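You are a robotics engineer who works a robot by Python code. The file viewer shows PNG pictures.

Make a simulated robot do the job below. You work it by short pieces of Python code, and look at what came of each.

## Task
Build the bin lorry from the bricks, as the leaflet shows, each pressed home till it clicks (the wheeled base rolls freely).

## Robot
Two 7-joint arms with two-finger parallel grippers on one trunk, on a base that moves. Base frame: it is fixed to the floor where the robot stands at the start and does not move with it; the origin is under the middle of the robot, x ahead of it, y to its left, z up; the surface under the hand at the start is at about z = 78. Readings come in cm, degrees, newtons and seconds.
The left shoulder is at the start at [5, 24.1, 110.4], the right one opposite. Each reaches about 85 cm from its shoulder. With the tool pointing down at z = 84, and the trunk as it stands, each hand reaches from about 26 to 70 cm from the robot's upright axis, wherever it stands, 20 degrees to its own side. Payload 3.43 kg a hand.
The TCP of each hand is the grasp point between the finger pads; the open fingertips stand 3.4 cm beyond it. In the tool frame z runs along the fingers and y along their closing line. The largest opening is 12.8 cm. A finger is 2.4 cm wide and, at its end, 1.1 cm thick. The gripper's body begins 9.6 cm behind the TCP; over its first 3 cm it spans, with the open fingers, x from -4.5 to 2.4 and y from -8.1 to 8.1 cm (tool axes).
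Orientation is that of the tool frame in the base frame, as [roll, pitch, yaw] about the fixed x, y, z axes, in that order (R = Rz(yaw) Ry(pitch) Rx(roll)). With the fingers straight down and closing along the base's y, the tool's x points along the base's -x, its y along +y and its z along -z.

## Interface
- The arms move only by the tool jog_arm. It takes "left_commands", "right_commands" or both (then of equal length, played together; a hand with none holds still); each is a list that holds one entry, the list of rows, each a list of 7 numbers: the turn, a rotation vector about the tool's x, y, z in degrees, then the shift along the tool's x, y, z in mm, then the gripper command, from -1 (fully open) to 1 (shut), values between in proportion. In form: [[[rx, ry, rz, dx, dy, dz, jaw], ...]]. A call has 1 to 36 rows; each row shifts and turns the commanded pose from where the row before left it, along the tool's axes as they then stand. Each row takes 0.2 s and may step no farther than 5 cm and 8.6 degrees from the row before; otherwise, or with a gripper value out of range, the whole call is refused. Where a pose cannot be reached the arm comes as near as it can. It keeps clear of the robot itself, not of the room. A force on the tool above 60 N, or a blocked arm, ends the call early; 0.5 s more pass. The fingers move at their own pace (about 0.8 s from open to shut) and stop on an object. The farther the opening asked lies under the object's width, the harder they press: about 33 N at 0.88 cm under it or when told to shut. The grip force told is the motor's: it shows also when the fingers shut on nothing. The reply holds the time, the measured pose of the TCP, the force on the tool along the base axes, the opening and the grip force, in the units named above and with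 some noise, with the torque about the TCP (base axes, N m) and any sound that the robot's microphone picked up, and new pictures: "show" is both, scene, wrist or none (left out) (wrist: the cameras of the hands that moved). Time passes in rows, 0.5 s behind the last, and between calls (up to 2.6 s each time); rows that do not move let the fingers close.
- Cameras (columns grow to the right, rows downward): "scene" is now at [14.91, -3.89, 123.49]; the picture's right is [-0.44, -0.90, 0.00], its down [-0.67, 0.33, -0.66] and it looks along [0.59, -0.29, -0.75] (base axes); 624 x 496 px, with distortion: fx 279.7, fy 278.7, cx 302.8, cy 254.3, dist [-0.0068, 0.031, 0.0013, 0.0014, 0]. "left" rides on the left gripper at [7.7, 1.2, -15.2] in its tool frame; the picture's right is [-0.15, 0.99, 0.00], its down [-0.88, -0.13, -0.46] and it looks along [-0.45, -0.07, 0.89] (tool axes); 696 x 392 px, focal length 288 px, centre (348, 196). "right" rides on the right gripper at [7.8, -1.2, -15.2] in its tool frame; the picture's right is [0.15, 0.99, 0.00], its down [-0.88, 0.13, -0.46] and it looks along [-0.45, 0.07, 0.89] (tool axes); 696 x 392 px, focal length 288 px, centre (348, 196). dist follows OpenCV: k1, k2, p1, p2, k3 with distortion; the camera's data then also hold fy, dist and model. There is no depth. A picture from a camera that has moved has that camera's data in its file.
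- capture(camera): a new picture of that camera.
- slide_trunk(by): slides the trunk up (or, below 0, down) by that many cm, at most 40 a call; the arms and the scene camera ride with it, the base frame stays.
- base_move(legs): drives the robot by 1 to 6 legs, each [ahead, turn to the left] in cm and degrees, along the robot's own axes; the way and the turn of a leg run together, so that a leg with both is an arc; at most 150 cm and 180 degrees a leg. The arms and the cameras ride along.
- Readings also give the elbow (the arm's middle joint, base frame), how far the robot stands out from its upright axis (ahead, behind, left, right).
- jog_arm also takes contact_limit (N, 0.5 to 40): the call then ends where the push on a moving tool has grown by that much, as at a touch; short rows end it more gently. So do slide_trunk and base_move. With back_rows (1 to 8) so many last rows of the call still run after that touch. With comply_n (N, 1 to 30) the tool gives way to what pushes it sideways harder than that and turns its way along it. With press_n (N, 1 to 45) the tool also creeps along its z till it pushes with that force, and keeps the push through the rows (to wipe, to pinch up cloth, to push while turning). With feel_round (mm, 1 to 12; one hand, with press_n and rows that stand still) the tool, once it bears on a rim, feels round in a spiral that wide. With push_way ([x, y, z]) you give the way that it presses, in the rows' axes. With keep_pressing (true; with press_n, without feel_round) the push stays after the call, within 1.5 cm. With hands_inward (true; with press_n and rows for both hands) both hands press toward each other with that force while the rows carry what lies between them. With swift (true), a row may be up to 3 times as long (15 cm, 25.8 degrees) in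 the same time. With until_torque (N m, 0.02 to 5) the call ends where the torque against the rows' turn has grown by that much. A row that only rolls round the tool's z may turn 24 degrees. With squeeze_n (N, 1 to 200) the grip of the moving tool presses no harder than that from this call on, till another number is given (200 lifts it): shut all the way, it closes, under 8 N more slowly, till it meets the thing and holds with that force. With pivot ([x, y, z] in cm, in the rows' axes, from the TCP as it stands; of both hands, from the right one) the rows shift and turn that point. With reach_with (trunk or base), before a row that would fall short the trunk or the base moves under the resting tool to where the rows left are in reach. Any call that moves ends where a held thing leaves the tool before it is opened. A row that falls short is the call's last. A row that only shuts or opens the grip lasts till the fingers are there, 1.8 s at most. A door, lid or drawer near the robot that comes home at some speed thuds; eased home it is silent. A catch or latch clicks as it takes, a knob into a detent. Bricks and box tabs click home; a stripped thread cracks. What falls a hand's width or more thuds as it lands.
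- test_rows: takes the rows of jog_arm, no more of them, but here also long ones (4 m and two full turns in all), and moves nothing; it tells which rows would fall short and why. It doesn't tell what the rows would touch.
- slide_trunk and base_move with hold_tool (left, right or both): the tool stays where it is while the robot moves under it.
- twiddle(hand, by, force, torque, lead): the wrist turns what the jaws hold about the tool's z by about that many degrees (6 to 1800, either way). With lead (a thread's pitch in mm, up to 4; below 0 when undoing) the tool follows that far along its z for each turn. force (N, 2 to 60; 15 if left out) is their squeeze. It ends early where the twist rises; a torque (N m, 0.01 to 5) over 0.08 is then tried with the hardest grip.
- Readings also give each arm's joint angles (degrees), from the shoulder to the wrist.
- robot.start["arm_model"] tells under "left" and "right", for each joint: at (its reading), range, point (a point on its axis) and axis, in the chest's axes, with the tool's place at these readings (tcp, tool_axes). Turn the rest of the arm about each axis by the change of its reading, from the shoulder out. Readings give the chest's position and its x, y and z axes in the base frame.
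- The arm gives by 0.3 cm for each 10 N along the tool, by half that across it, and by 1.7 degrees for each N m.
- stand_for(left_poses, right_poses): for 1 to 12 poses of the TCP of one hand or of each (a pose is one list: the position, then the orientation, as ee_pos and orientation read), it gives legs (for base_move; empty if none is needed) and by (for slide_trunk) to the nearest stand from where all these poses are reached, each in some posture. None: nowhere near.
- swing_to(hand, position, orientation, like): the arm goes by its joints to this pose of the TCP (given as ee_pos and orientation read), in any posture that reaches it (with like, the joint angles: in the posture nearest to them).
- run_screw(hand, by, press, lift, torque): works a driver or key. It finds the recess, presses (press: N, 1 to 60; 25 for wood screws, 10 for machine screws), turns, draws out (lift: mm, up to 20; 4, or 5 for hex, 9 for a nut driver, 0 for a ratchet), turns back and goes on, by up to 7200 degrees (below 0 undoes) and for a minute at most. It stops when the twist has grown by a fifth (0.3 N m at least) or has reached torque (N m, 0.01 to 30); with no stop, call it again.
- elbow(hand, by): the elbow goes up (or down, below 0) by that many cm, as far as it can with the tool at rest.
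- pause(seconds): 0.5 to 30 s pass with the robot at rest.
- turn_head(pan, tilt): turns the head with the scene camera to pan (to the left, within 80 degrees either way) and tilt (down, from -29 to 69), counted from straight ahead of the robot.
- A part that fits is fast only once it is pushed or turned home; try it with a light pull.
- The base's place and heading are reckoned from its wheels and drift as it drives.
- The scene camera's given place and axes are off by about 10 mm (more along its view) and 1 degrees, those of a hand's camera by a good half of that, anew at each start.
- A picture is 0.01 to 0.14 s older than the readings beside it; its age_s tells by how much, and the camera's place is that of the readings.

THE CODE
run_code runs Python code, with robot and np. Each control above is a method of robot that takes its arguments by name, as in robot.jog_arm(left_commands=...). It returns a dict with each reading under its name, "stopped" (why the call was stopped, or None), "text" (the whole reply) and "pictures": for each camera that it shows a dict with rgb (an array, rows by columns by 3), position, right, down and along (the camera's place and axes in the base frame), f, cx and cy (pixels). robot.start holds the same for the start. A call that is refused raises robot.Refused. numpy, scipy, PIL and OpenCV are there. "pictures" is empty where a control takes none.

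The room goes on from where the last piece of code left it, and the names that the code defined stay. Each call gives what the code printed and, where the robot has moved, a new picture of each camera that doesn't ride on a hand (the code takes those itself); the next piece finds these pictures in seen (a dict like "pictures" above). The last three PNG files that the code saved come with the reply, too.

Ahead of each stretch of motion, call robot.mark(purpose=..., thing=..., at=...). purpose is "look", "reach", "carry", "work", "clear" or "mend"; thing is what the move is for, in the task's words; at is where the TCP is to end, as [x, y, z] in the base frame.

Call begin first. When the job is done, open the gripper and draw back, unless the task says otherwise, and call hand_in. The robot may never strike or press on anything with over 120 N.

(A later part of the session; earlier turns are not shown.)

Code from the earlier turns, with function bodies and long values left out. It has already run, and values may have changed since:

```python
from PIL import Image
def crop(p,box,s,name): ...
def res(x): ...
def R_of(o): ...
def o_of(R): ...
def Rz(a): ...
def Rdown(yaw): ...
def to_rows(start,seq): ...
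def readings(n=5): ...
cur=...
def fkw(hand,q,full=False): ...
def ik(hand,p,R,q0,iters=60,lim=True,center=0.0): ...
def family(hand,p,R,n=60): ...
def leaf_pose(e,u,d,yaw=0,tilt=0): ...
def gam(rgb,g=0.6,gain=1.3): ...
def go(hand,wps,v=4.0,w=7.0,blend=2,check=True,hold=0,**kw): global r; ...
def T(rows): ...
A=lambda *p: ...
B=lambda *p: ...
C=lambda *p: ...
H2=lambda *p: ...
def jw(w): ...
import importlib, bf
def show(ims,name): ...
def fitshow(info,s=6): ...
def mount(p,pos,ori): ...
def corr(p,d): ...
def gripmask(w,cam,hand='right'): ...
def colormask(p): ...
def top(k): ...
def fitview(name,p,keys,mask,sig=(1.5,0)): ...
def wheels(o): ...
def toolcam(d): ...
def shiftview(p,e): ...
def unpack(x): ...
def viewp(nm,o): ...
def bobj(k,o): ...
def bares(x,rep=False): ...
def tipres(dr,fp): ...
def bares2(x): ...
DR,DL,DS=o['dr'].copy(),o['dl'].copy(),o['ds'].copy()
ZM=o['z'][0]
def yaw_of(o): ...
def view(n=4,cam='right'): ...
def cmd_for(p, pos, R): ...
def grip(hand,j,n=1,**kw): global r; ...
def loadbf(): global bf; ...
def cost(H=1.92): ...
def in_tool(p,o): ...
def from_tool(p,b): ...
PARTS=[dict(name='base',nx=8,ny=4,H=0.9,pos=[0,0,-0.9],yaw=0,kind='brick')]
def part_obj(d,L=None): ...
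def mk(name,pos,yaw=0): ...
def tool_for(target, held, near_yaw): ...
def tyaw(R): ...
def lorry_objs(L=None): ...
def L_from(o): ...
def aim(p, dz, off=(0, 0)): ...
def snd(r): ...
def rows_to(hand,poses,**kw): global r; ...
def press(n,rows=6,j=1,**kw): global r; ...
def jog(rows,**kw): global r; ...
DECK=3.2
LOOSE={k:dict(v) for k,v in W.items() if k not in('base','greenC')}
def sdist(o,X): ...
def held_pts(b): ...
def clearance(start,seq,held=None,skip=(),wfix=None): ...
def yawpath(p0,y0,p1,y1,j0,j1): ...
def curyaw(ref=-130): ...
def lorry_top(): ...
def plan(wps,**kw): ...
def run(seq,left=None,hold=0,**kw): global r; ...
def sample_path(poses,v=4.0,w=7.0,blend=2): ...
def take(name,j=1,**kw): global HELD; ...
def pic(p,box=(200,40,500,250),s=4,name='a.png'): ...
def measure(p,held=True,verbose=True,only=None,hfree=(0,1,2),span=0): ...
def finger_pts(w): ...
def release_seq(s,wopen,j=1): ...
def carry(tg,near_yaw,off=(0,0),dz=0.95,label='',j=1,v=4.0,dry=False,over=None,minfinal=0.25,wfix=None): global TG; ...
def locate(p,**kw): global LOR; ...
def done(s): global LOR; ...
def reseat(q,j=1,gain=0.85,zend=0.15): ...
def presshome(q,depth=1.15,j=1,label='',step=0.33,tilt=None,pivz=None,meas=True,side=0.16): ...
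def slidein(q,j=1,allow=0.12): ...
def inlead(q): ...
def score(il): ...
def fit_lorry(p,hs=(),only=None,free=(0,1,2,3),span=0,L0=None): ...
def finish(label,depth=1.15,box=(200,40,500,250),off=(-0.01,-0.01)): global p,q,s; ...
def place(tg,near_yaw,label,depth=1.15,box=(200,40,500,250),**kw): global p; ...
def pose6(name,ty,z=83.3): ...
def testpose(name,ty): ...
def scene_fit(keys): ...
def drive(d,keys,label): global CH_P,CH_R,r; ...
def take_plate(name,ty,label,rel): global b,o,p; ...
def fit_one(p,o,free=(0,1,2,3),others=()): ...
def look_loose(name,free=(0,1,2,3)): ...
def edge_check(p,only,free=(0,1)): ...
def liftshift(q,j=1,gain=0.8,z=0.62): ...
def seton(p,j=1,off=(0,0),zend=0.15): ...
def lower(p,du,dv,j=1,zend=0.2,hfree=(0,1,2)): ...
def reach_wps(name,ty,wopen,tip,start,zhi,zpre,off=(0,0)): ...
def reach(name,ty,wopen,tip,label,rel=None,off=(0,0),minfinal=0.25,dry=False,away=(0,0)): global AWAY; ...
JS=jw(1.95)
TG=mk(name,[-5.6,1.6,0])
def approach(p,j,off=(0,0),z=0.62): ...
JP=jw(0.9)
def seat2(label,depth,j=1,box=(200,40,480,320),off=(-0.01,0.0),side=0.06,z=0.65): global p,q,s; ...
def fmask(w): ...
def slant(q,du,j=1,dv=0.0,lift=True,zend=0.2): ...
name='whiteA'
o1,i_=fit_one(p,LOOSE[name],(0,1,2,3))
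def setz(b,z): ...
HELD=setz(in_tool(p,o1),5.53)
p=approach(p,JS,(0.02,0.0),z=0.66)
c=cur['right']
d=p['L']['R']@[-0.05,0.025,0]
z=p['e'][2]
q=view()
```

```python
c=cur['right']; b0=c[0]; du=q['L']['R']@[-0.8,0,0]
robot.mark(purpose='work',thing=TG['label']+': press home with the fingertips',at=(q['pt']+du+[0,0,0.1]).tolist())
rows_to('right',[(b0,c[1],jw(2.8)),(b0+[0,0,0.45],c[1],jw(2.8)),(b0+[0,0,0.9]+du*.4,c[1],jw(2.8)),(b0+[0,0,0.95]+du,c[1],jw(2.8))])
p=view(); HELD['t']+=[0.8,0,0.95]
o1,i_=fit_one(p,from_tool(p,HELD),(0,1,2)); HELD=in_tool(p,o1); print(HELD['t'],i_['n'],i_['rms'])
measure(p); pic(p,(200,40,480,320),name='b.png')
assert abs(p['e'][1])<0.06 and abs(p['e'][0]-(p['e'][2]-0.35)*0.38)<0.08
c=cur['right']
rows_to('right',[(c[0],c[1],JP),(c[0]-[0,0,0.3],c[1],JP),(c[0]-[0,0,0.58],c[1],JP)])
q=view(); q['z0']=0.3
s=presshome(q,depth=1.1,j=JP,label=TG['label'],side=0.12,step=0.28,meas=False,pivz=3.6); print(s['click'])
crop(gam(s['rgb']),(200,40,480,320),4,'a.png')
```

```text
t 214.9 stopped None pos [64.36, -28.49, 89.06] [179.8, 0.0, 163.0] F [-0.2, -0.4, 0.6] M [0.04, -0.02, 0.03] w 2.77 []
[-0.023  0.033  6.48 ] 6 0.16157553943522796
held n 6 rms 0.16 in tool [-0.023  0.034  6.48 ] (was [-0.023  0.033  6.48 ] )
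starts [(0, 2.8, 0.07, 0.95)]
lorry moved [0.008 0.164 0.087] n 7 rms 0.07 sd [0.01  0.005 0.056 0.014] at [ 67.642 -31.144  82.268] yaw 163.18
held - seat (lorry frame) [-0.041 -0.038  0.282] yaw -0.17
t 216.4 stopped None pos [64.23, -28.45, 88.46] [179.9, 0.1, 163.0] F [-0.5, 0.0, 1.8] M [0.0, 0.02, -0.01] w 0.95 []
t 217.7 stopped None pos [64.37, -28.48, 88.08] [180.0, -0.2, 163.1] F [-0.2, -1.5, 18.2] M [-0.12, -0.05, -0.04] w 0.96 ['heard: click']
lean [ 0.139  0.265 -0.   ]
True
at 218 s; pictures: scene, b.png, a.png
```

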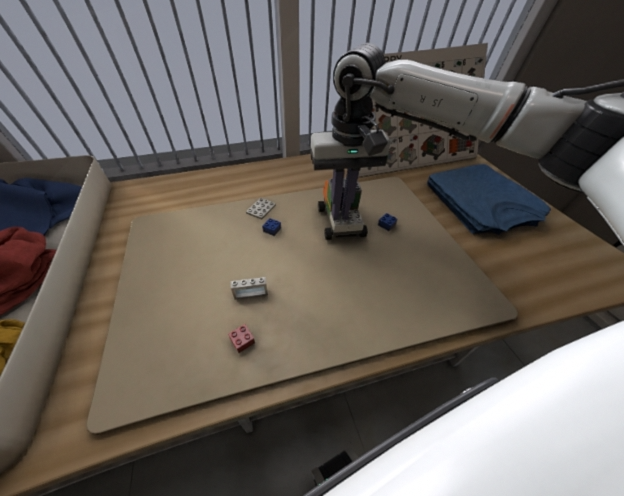

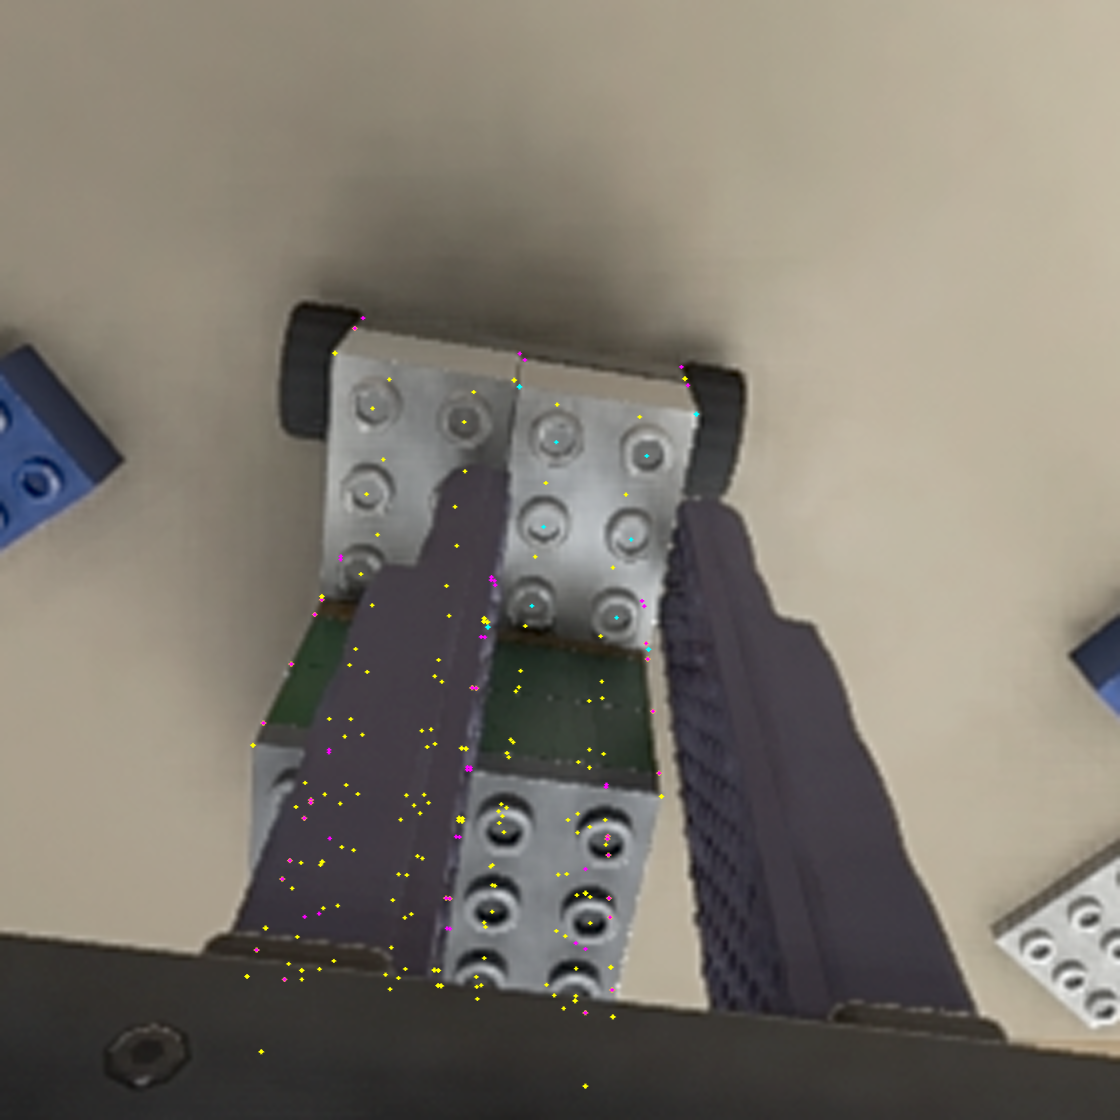

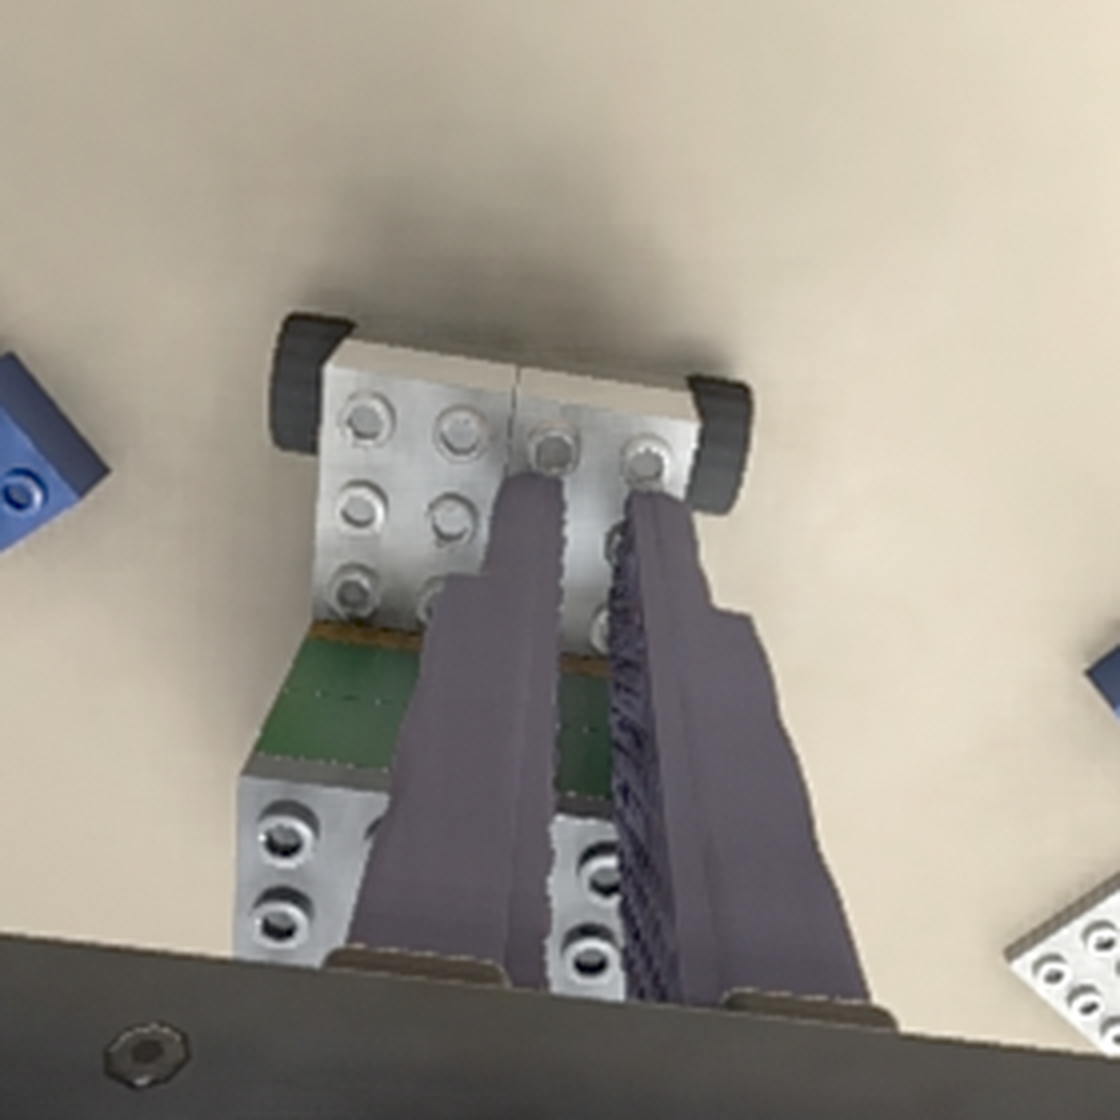

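```python
PARTS.append(TG); LOR=dict(t=np.r_[p['L']['t'][:2],ZM+DECK],R=p['L']['R'])
name='blueA'
p,o,b=reach(name,yaw_of(LOOSE[name]),4.6,1.2,'blue brick (step 11)',rel=release_seq(s,0.9,j=JP)[:2],away=(1.2,0))
assert abs(b['t'][0])<0.3 and abs(b['t'][1])<0.4 and b['t'][2]>4.2
p=take(name)
Image.fromarray(bf.overlay(p,[from_tool(p,HELD)],[250,70,450,240],5)).save('b.png')
p=carry(mk(name,[3.2,0,1.92]),-17,off=(0.5,0),over=(0.45,0),dz=1.3,label='blue brick (step 11)')
print(p['il']['names']); pic(p,(200,40,480,320))
```

```text
extra 0 travel (2.0, 'gplate') start [(0.46, 'whiteA'), (1.27, 'gplate'), (1.6, 'gplate'), (2.0, 'gplate'), (2.69, 'gplate')] end [(3.08, 'blueA'), (1.06, 'blueA'), (0.7, 'blueA'), (0.7, 'blueA')]
rows 4 t 219.0 stopped None pos [63.9, -28.21, 90.56] err [-0.15  0.06 -0.24] [ 0.  -0.  -0.4] F [0.1, -0.3, 0.7] w 0.94 0.0 q [85.6, 49.6, -77.6, 85.6, -93.5, 98.8, -124.9] []
rows 14 t 222.4 stopped None pos [62.37, -40.87, 83.48] err [-0.27  0.05 -0.29] [ 0.1  0.2 -0.3] F [0.4, -0.3, 0.2] w 4.56 0.0 q [80.9, 62.9, -82.6, 81.1, -93.9, 88.6, -91.8] []
blueA [ 62.57  -40.834  79.076] yaw -67.0 n 4 rms 0.03 q 0.86 in tool [0.065 0.115 4.38 ] yaw -0.73
grip 223.4 None [62.37, -40.87, 83.49] F [0.6, 0.4, 0.5] w 3.02 33.0 []
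blueA [ 62.51  -40.896  78.979] yaw -67.6 n 4 rms 0.08 q 0.85 in tool [0.029 0.032 4.488] yaw -0.12
extra 0 rows 16 travel (1.51, 'gplate') start [(3.86, 'gplate'), (3.95, 'wheel')] end [(1.54, 'gplate'), (1.14, 'gplate'), (0.96, 'gplate'), (0.84, 'greenA'), (0.62, 'greenA'), (0.54, 'greenD')]
rows 17 t 227.0 stopped None pos [64.0, -30.12, 89.58] err [-0.12 -0.01 -0.31] [-0.  -0.1 -0.4] F [-0.4, -0.4, -0.6] w 3.02 33.2 q [85.7, 51.6, -78.5, 84.9, -93.5, 97.8, -127.1] []
held n 4 rms 0.18 in tool [0.029 0.03  4.488] (was [0.029 0.032 4.488] )
starts [(0, -2.1, 0.37, 0.71), (1, 3.7, 0.15, 0.95)]
lorry moved [-0.214 -0.028  0.094] n 10 rms 0.15 sd [0.009 0.003 0.05  0.013] at [ 67.855 -31.179  82.275] yaw 163.04
held - seat (lorry frame) [0.642 0.128 0.907] yaw -0.29
['gplate', 'gplate', 'gplate', 'gplate', 'gplate', 'gplate', 'whiteB', 'whiteB', 'whiteA', 'whiteA']
at 227 s; pictures: scene, b.png, a.png
```

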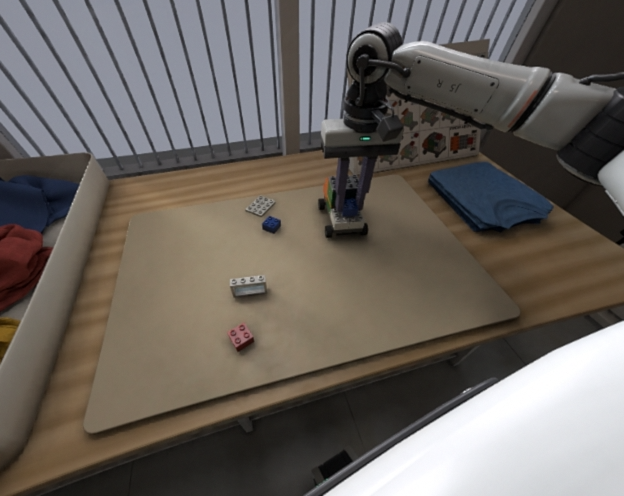

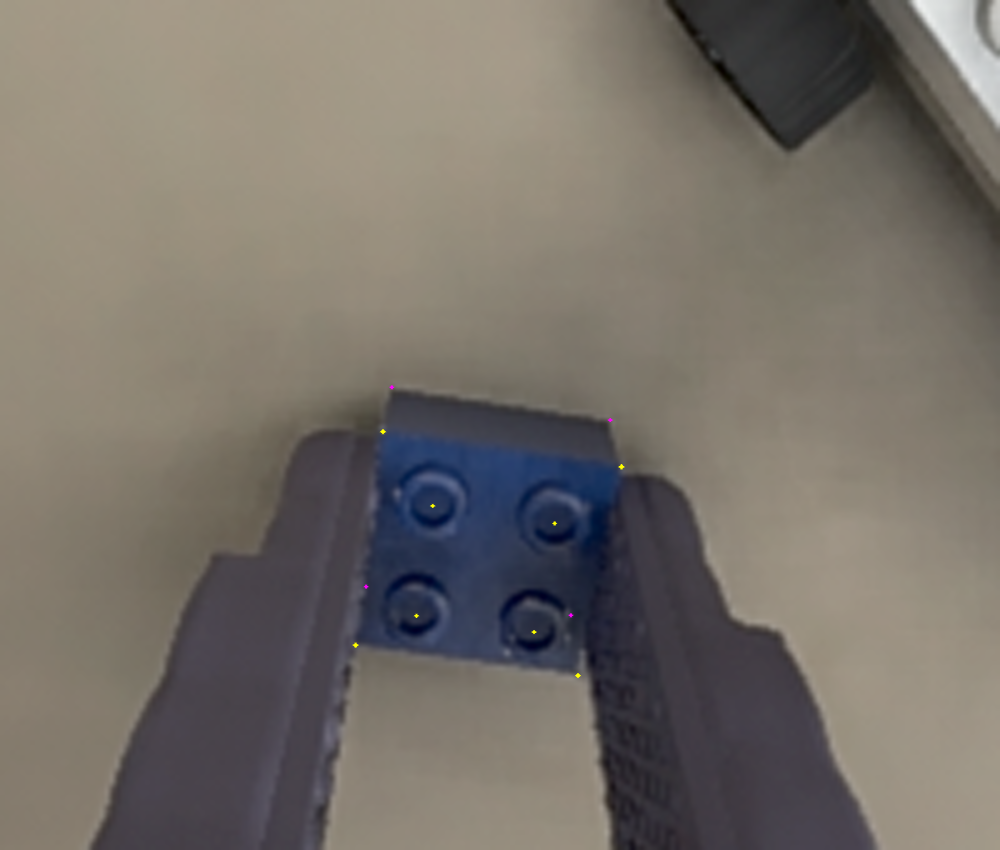

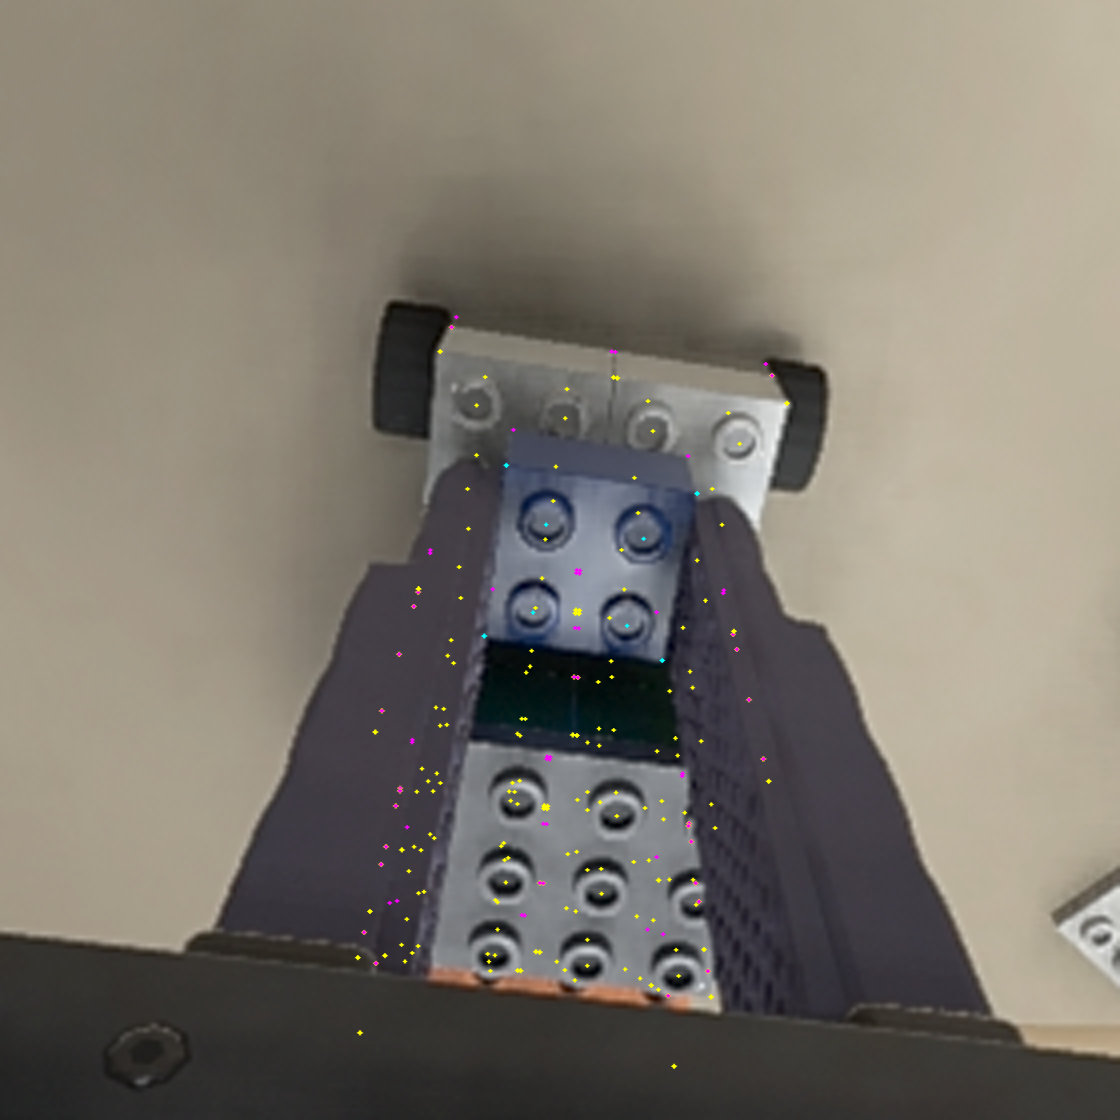

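```python
def inlead(q): return np.abs(q['e'][:2]).max()<0.06 and q['e'][2]<0.43
seat2(TG['label'],0.85,off=(0.01,-0.01),side=0.12)
```

```text
t 228.2 stopped None pos [64.56, -30.1, 89.41] [-179.9, 0.1, 163.2] F [0.9, -0.5, 0.6] M [-0.01, -0.03, -0.02] w 3.02 []
held n 4 rms 0.18 in tool [0.024 0.033 4.488] (was [0.029 0.032 4.488] )
starts [(0, 4.7, 0.07, 0.94)]
lorry moved [0.165 0.034 0.086] n 11 rms 0.07 sd [0.006 0.003 0.041 0.01 ] at [ 67.687 -31.164  82.267] yaw 163.01
held - seat (lorry frame) [ 0.048 -0.117  0.735] yaw 0.14
t 229.3 stopped None pos [64.67, -30.15, 89.08] [-179.9, 0.2, 163.1] F [0.0, -0.3, 2.8] M [-0.04, 0.0, -0.03] w 3.02 []
held n 4 rms 0.25 in tool [0.02  0.035 4.488] (was [0.029 0.032 4.488] )
starts [(0, 4.3, 0.08, 0.95)]
lorry moved [0.048 0.011 0.04 ] n 10 rms 0.08 sd [0.006 0.003 0.043 0.01 ] at [ 67.805 -31.175  82.221] yaw 162.96
held - seat (lorry frame) [ 0.    -0.015  0.345] yaw 0.26
t 230.3 stopped None pos [64.65, -30.25, 88.73] [179.8, 0.1, 163.0] F [0.2, 1.1, 14.3] M [-0.02, 0.12, -0.06] w 3.02 ['heard: click']
held n 4 rms 0.14 in tool [0.223 0.002 4.017] (was [0.029 0.032 4.488] )
starts [(0, 3.4, 0.09, 0.95)]
lorry moved [0.153 0.007 0.077] n 8 rms 0.09 sd [0.008 0.004 0.053 0.012] at [ 67.707 -31.142  82.258] yaw 163.07
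held - seat (lorry frame) [0.216 0.024 0.508] yaw 0.10
lean [ 0.289 -0.134  0.   ]
CLICK True
at 230 s; pictures: scene, a.png
```

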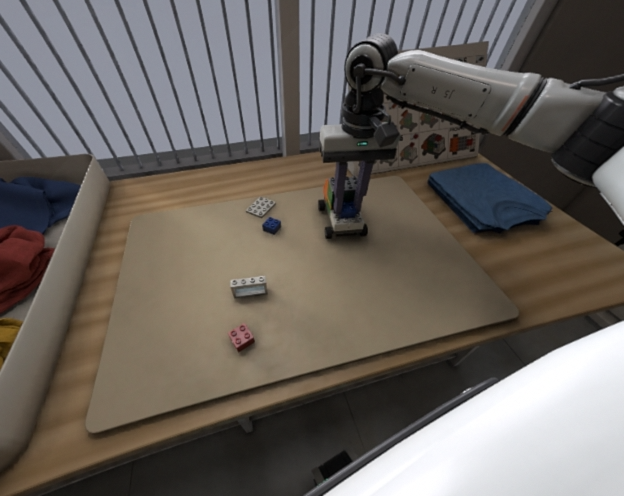

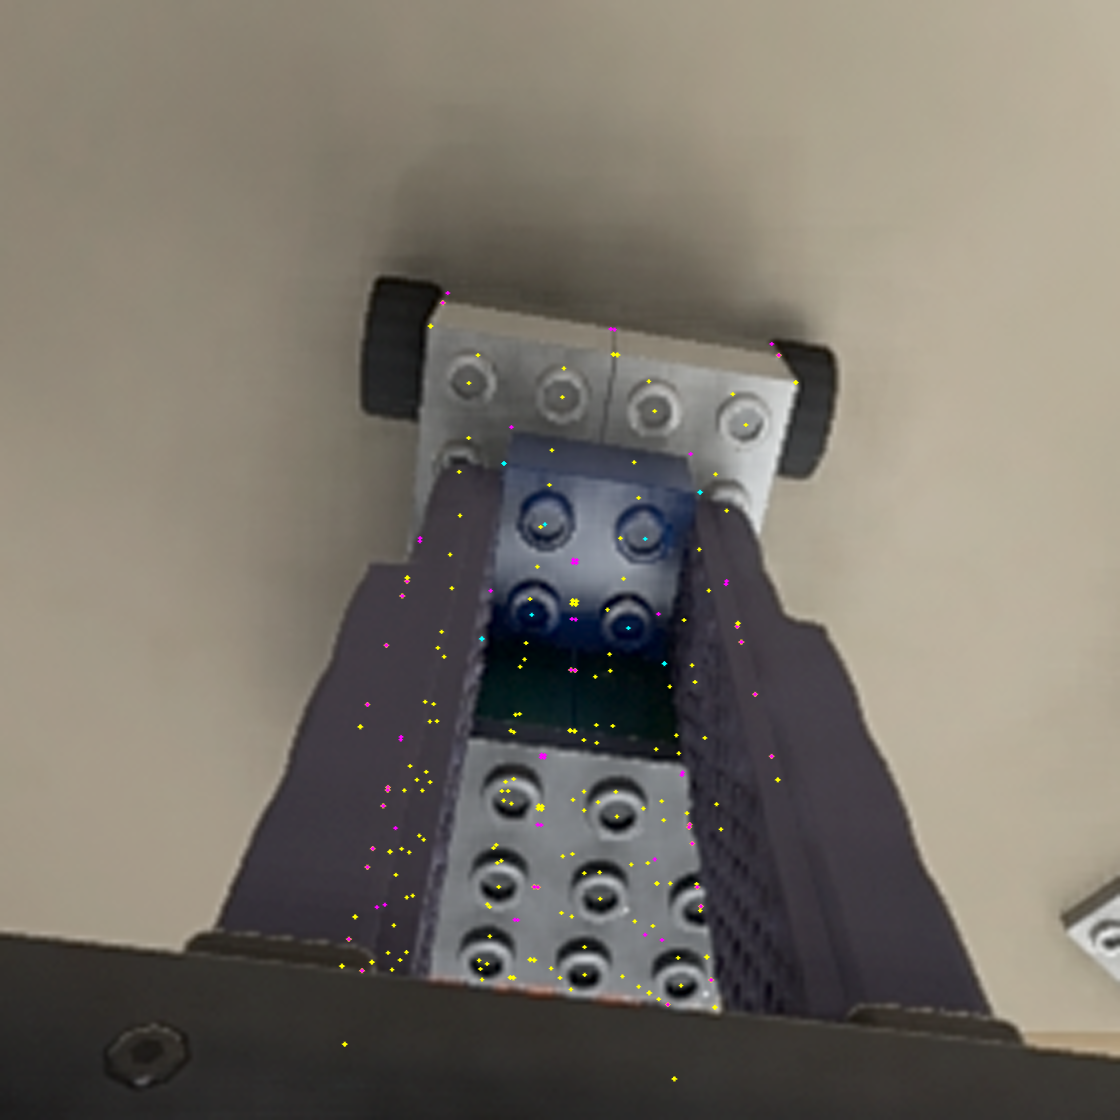

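```python
done(s); LOR['t'][:2]-=(LOR['R']@[0.15,0,0])[:2]
name='window'
p,o,b=reach(name,yaw_of(LOOSE[name])-90,7.8,1.3,'window brick (step 12)',rel=release_seq(s,4.0),away=(1.3,0))
Image.fromarray(bf.overlay(p,[o],[250,70,450,240],5)).save('b.png')
assert abs(b['t'][0])<0.3 and abs(b['t'][1])<0.3
```

```text
extra 1 travel (1.47, 'gplate') start [(0.29, 'gplate'), (0.4, 'blueA'), (0.78, 'gplate'), (1.47, 'gplate'), (3.15, 'gplate')] end [(0.72, 'window'), (0.63, 'window'), (0.7, 'window'), (0.7, 'window')]
rows 5 t 232.3 stopped None pos [64.31, -30.19, 90.91] err [-0.09 -0.05 -0.2 ] [-0.2  0.1 -0.4] F [0.0, -0.5, -0.2] w 4.04 0.1 q [87.4, 51.1, -78.9, 83.9, -92.7, 98.8, -127.9] []
rows 13 t 235.3 stopped None pos [56.76, -5.46, 83.59] err [-0.01  0.08 -0.28] [-0.1 -0.1 -0.3] F [0.7, 0.1, 0.1] w 7.77 0.0 q [80.5, 24.5, -83.9, 95.2, -98.5, 93.1, -91.7] []
window [56.638 -5.437 78.981] yaw 75.2 n 4 rms 0.03 q 0.96 in tool [0.095 0.07  4.553] yaw -0.72
at 235 s; pictures: scene, b.png
```

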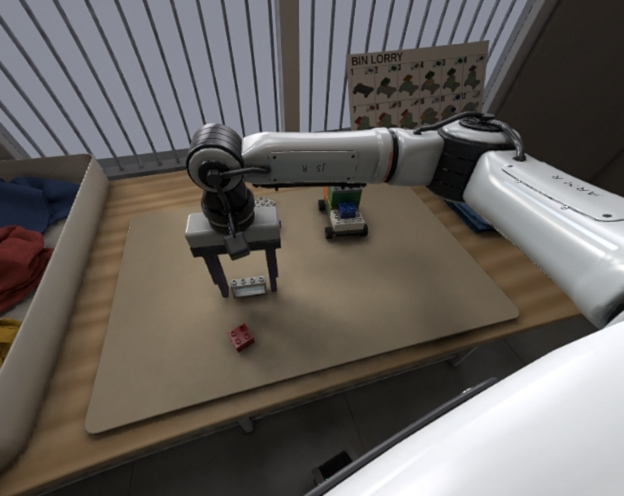

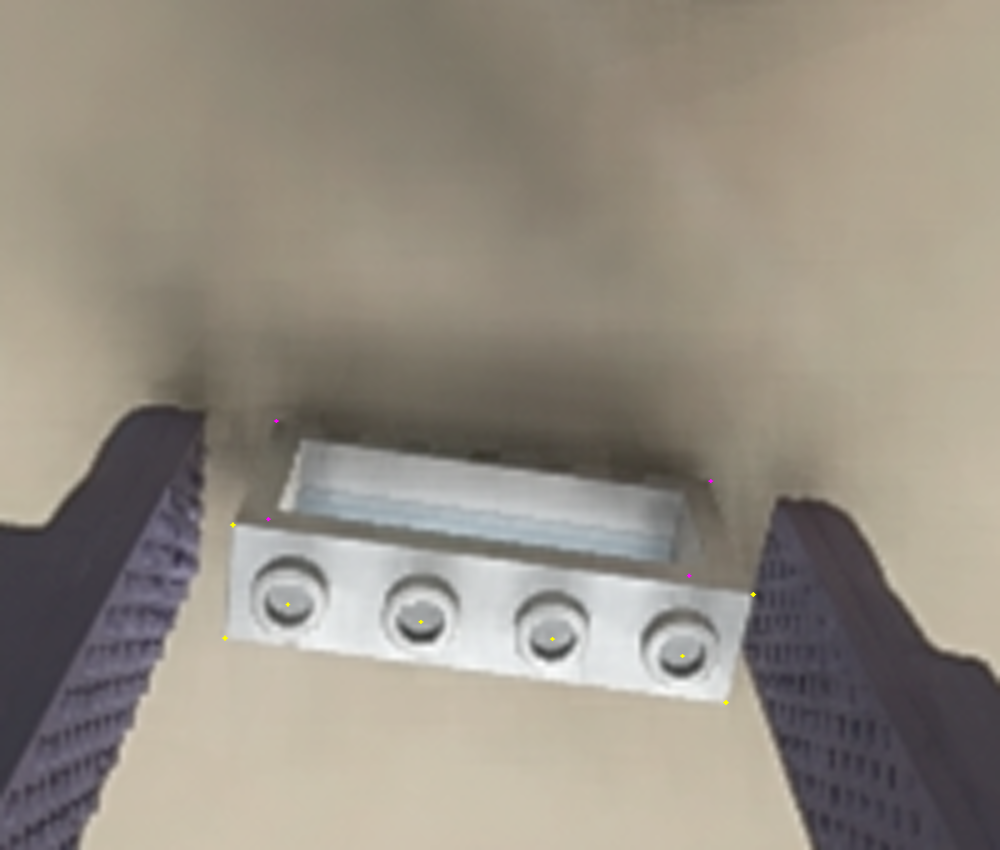

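```python
p=take(name)
print(HELD['t'])
p=carry(mk(name,[5.6,0,1.92],90),-17,off=(0.5,0),over=(0.45,0),dz=1.3,label='window brick (step 12)')
pic(p,(200,40,480,320))
```

```text
grip 236.3 None [56.77, -5.46, 83.61] F [-0.6, -0.5, 0.0] w 6.26 32.5 []
window [56.622 -5.455 79.008] yaw 75.0 n 3 rms 0.02 q 0.95 in tool [0.124 0.041 4.55 ] yaw -0.53
[0.124 0.041 4.55 ]
extra 0 rows 14 travel (5.08, 'blueA') start [(6.41, 'red'), (6.41, 'red')] end [(5.08, 'blueA'), (3.87, 'blueA'), (2.04, 'blueA'), (0.87, 'blueA'), (0.62, 'blueA'), (0.54, 'blueA')]
rows 15 t 239.4 stopped None pos [61.86, -29.41, 89.55] err [-0.12  0.03 -0.4 ] [-0.1  0.3 -0. ] F [0.1, -0.2, -0.4] w 6.26 32.8 q [85.9, 54.0, -79.2, 91.0, -92.3, 97.7, -123.2] []
held n 3 rms 0.01 in tool [0.125 0.041 4.55 ] (was [0.124 0.041 4.55 ] )
starts [(0, 1.2, 0.61, 0.93), (1, 3.1, 0.13, 0.96)]
lorry moved [-0.128  0.036  0.066] n 7 rms 0.13 sd [0.023 0.008 0.125 0.029] at [ 67.819 -31.214  82.247] yaw 163.08
held - seat (lorry frame) [0.572 0.027 0.939] yaw -0.04
at 239 s; pictures: scene, a.png
```

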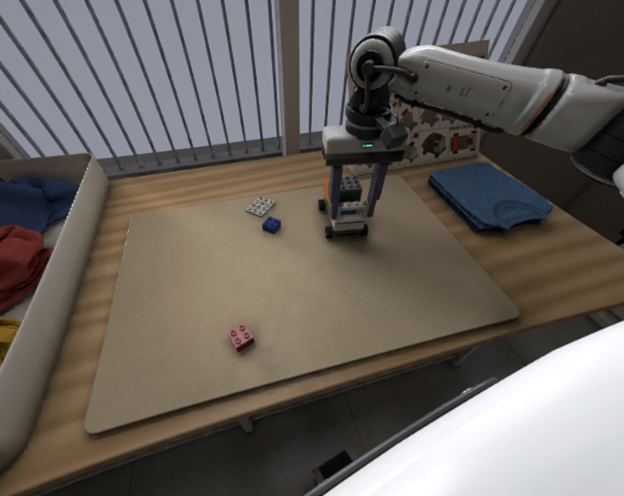

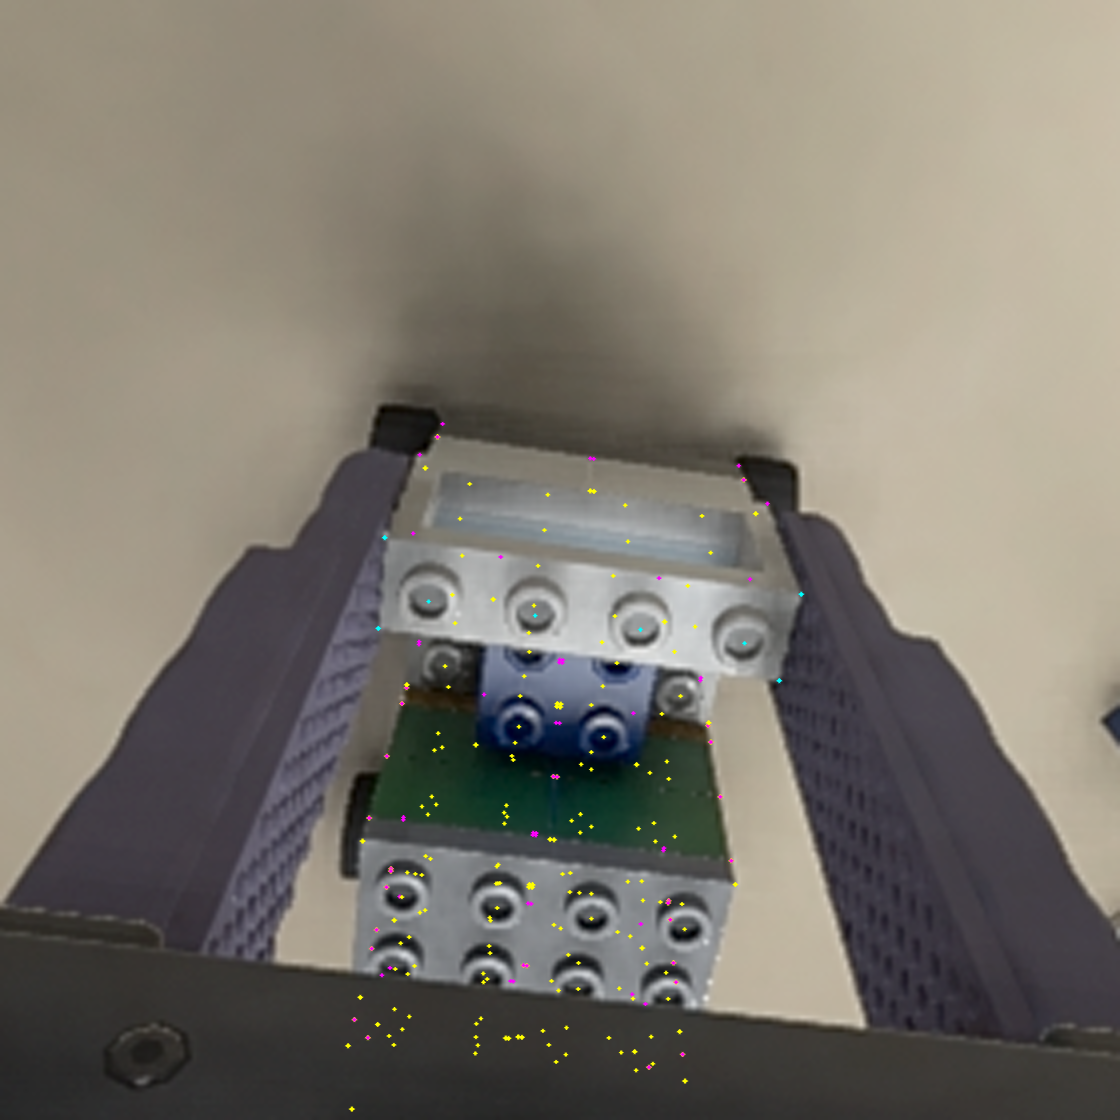

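```python
seat2(TG['label'],0.85,off=(0.02,-0.01),side=0.12)
```

```text
t 240.3 stopped None pos [62.43, -29.66, 89.38] [-180.0, -0.1, 162.6] F [0.2, 0.4, -1.5] M [-0.01, 0.03, -0.01] w 6.26 []
held n 3 rms 0.00 in tool [0.126 0.041 4.55 ] (was [0.124 0.041 4.55 ] )
starts [(0, 2.7, 0.09, 0.96)]
lorry moved [ 0.097 -0.04  -0.002] n 6 rms 0.09 sd [0.023 0.008 0.134 0.029] at [ 67.737 -31.147  82.179] yaw 163.31
held - seat (lorry frame) [ 0.084 -0.025  0.753] yaw -0.11
t 241.3 stopped None pos [62.64, -29.48, 89.07] [-180.0, 0.0, 162.6] F [0.3, -0.7, 4.1] M [-0.04, 0.02, 0.0] w 6.26 []
held n 3 rms 0.00 in tool [0.125 0.04  4.55 ] (was [0.124 0.041 4.55 ] )
starts [(0, 2.7, 0.1, 0.96)]
lorry moved [-0.112 -0.117  0.033] n 6 rms 0.10 sd [0.022 0.008 0.129 0.027] at [ 67.96  -31.135  82.214] yaw 163.07
held - seat (lorry frame) [0.082 0.003 0.417] yaw 0.06
Traceback (most recent call last):
  File "code113", line 1, in <module>
    seat2(TG['label'],0.85,off=(0.02,-0.01),side=0.12)
    ~~~~~^^^^^^^^^^^^^^^^^^^^^^^^^^^^^^^^^^^^^^^^^^^^^
  File "code93", line 9, in seat2
    assert inlead(q) and np.abs(q['e'][:2]-off).max()<0.06
           ^^^^^^^^^^^^^^^^^^^^^^^^^^^^^^^^^^^^^^^^^^^^^^^
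AssertionError
at 241 s; pictures: scene, a.png
```

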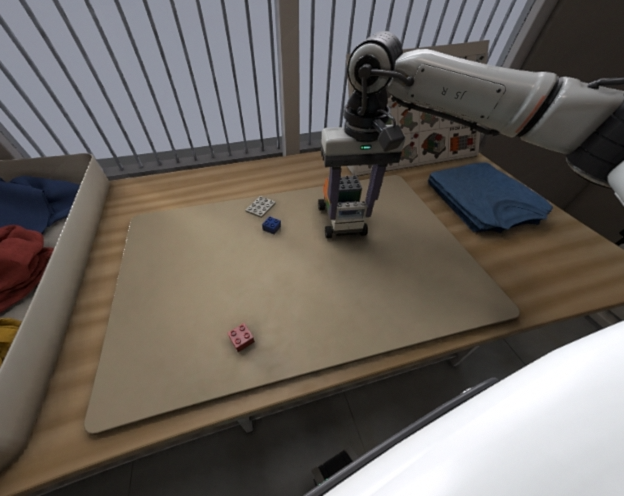

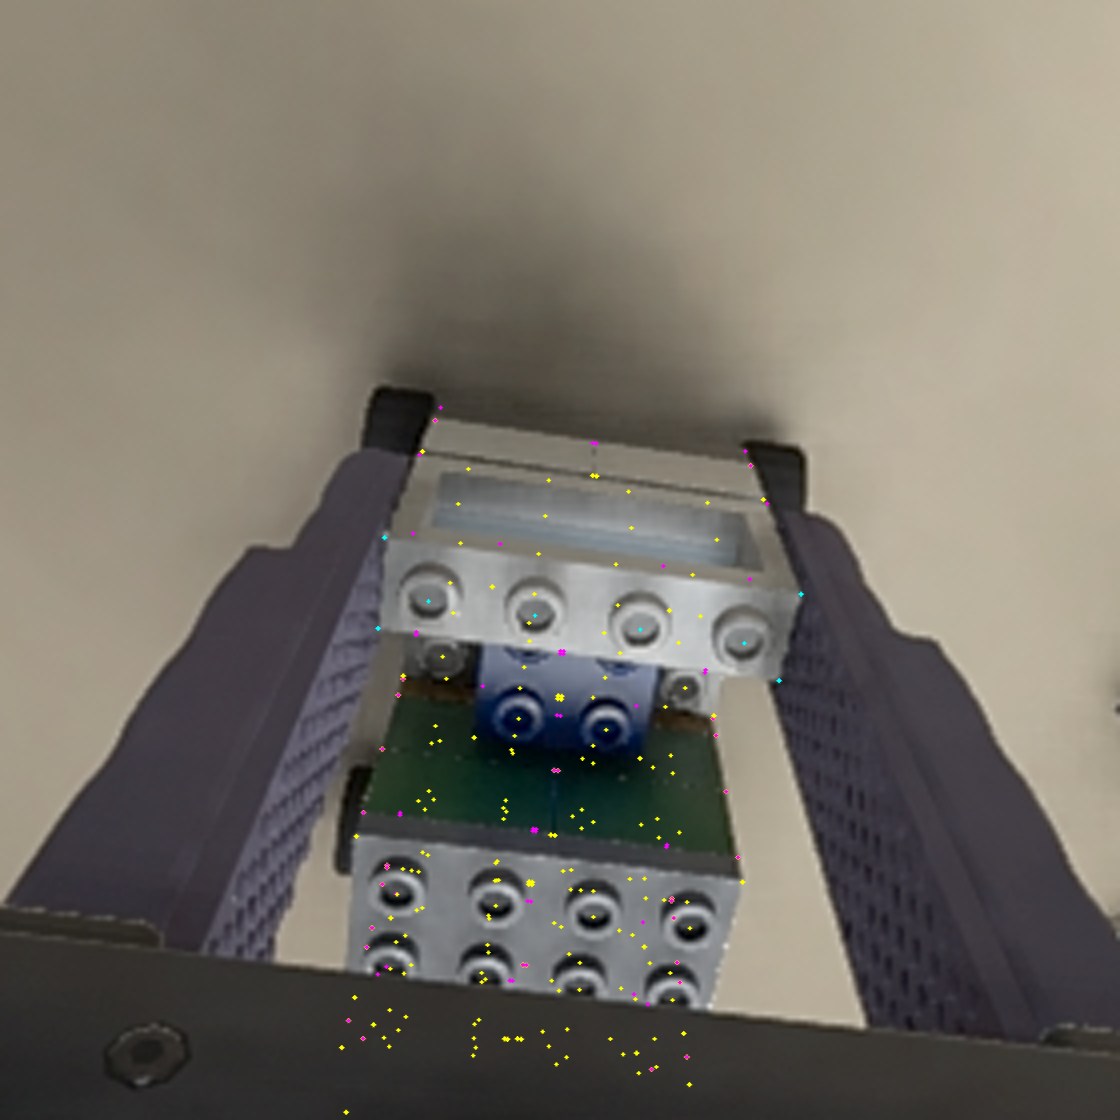

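```python
print([ (i,P_['name']) for i,P_ in enumerate(PARTS)])
lo=lorry_objs(q['L']); print([o_.get('name') for o_ in lo])
from PIL import Image
im=q['rgb'][135:215,280:410]
Image.fromarray(im).resize((130*9,80*9),Image.BICUBIC).save('b.png')
for k in range(3):
    v_=view(); measure(v_,hfree=(0,1,2,3))
```

```text
[(0, 'base'), (1, 'greenC'), (2, 'greenB'), (3, 'yellow'), (4, 'greenD'), (5, 'greenF'), (6, 'greenE'), (7, 'greenA'), (8, 'gplate'), (9, 'orangeB'), (10, 'orangeA'), (11, 'orange4'), (12, 'slope'), (13, 'whiteB'), (14, 'whiteA'), (15, 'blueA')]
['base', 'greenC', 'greenB', 'yellow', 'greenD', 'greenF', 'greenE', 'greenA', 'gplate', 'orangeB', 'orangeA', 'orange4', 'slope', 'whiteB', 'whiteA', 'blueA', '', '', '', '']
held n 3 rms 0.00 in tool [0.126 0.04  4.546] (was [0.124 0.041 4.55 ] )
starts [(0, 2.7, 0.09, 0.96)]
lorry moved [-0.115 -0.117  0.028] n 6 rms 0.09 sd [0.021 0.008 0.13  0.027] at [ 67.963 -31.135  82.21 ] yaw 163.09
held - seat (lorry frame) [0.086 0.002 0.426] yaw 0.04
held n 3 rms 0.01 in tool [0.126 0.04  4.548] (was [0.124 0.041 4.55 ] )
starts [(0, 2.7, 0.1, 0.96)]
lorry moved [-0.114 -0.118  0.03 ] n 6 rms 0.10 sd [0.023 0.008 0.129 0.028] at [ 67.962 -31.134  82.211] yaw 163.10
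held - seat (lorry frame) [0.085 0.001 0.422] yaw 0.02
held n 3 rms 0.00 in tool [0.126 0.04  4.548] (was [0.124 0.041 4.55 ] )
starts [(0, 2.7, 0.09, 0.95)]
lorry moved [-0.113 -0.118  0.03 ] n 6 rms 0.09 sd [0.022 0.008 0.127 0.027] at [ 67.961 -31.134  82.212] yaw 163.08
held - seat (lorry frame) [0.084 0.003 0.421] yaw 0.05
at 241 s; pictures: b.png
```

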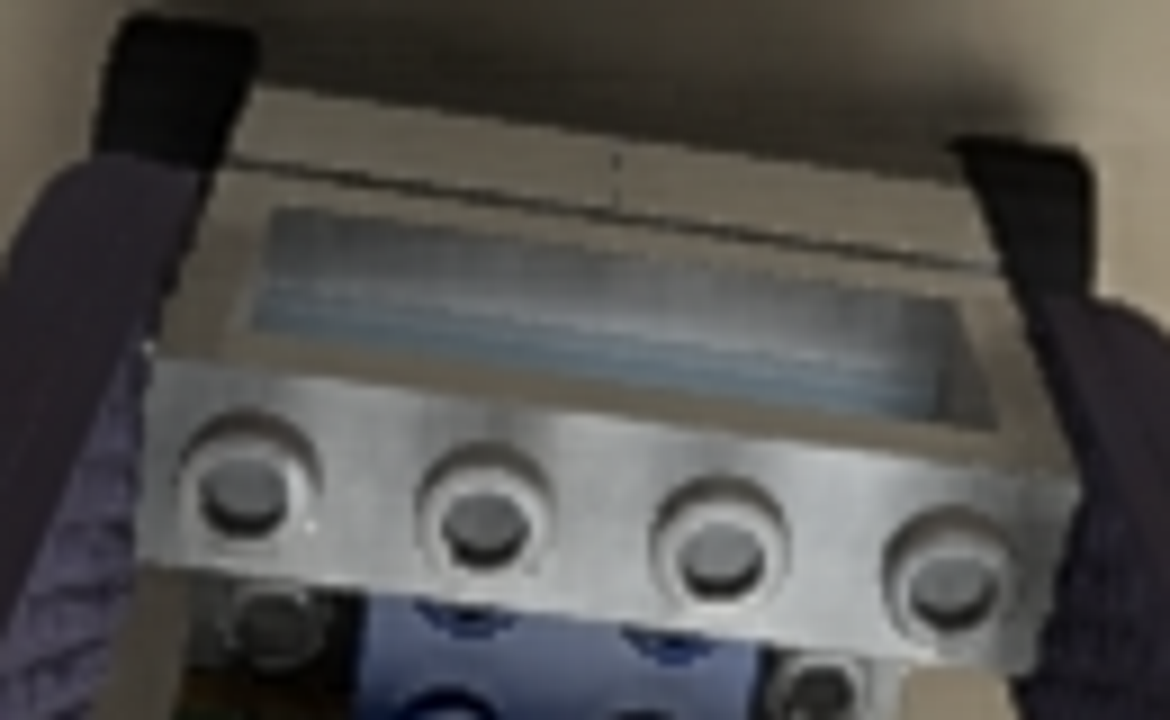

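```python
s=presshome(q,depth=0.8,j=1,label=TG['label'],side=0.12,step=0.26); pic(s,(200,40,480,320)); print('CLICK',s['click'])
```

```text
t 242.5 stopped None pos [62.57, -29.66, 88.83] [179.9, 0.2, 162.4] F [-1.1, 1.2, 15.1] M [-0.11, 0.07, -0.07] w 6.26 ['heard: click']
held n 3 rms 0.01 in tool [0.124 0.04  4.55 ] (was [0.124 0.041 4.55 ] )
starts [(0, 2.7, 0.1, 0.96)]
lorry moved [-0.075  0.035 -0.025] n 6 rms 0.10 sd [0.022 0.008 0.132 0.026] at [ 67.88  -31.27   82.156] yaw 162.93
held - seat (lorry frame) [ 0.076 -0.004  0.085] yaw -0.13
lean [-0.058 -0.076 -0.   ]
CLICK True
at 243 s; pictures: scene, a.png
```

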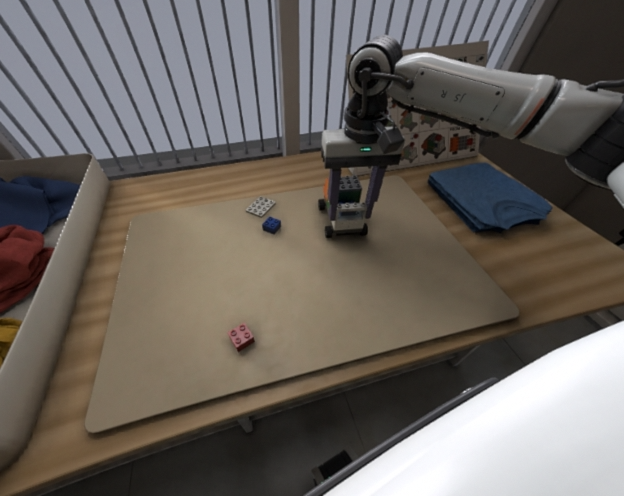

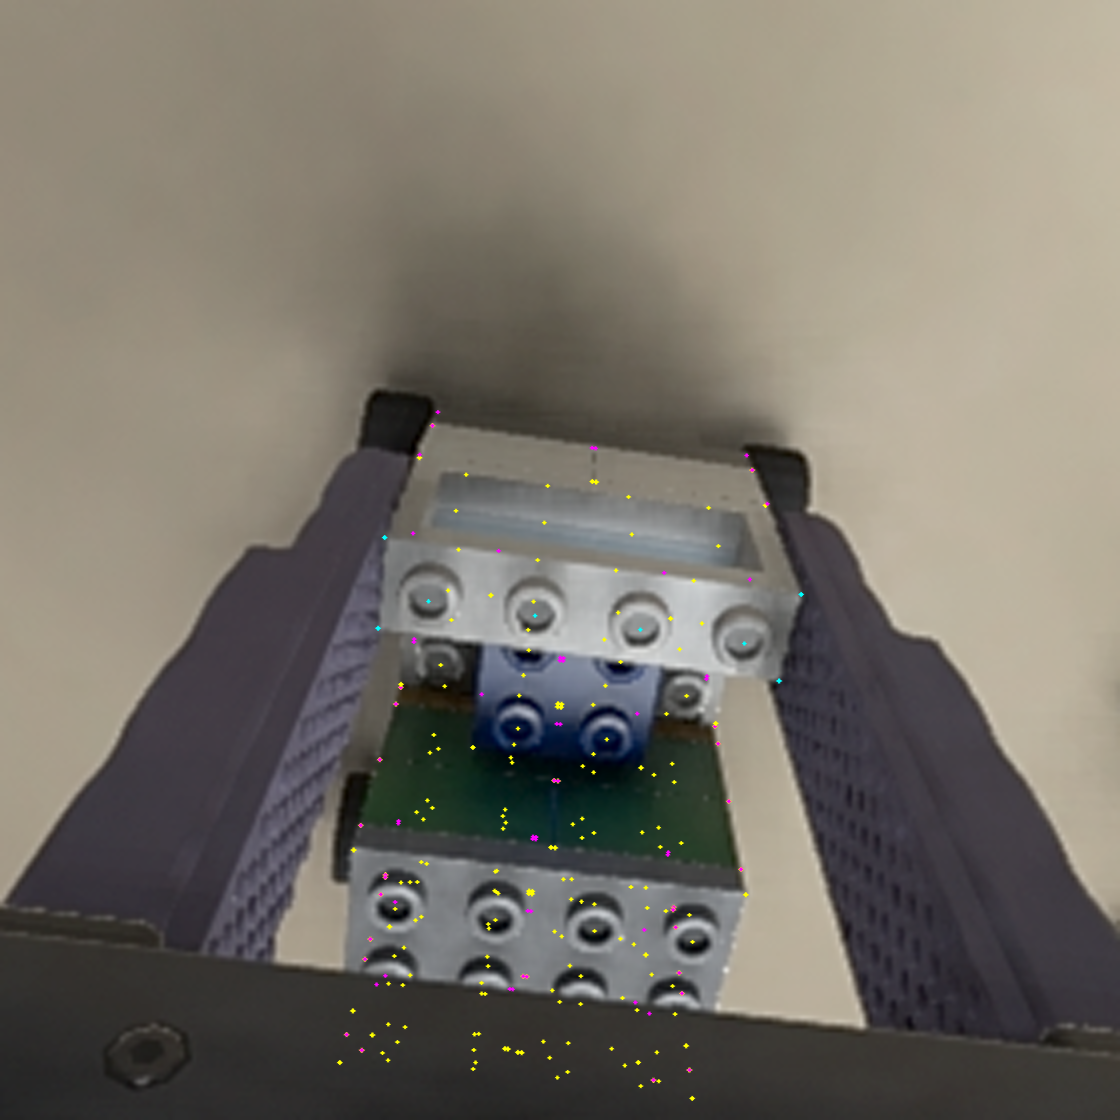

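```python
done(s)
import glob
print(sorted(glob.glob('*.png')))
print({k:(v['t'].round(2).tolist(),round(yaw_of(v),1)) for k,v in LOOSE.items()})
seq=reach('blueB',-50,4.7,1.2,'blue 2x2 brick (step 13)',rel=release_seq(s,7.3),dry=True)
for s_ in seq: print(s_[0].round(2),round(tyaw(s_[1]),1),round(s_[2],2))
```

```text
['a.png', 'b.png', 'c.png', 'left0.png', 'right0.png', 'scene0.png']
{'blueB': ([71.93, -15.25, 78.98], np.float64(39.9)), 'wplate': ([80.13, -15.28, 78.98], np.float64(-52.6)), 'red': ([48.08, -1.41, 78.98], np.float64(-77.7))}
extra 0 travel (2.43, 'window') start [(0.41, 'window'), (0.41, 'window'), (0.58, 'window'), (2.43, 'window'), (2.86, 'gplate')] end [(2.88, 'blueB'), (1.03, 'blueB'), (0.75, 'blueB'), (0.75, 'blueB')]
[ 62.56 -29.66  88.51] -17.4 1
[ 62.56 -29.59  88.91] -17.4 1
[ 62.56 -29.59  88.91] -17.4 -0.14
[ 62.56 -29.59  89.63] -17.4 -0.14
[ 62.56 -29.59  91.65] -17.4 -0.14
[ 62.59 -29.54  93.96] -17.5 -0.14
[ 63.45 -28.22  95.3 ] -20.5 -0.1
[ 65.31 -25.39  95.46] -27.0 -0.02
[ 67.29 -22.35  95.39] -33.9 0.06
[ 69.22 -19.41  94.65] -40.6 0.15
[ 70.98 -16.71  93.11] -46.7 0.22
[ 71.87 -15.35  90.66] -49.8 0.26
[ 71.93 -15.25  87.72] -50.0 0.27
[ 71.93 -15.25  85.65] -50.0 0.27
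[ 71.93 -15.25  84.26] -50.0 0.27
[ 71.93 -15.25  83.77] -50.0 0.27
at 243 s; pictures: none, as the robot has not moved
```

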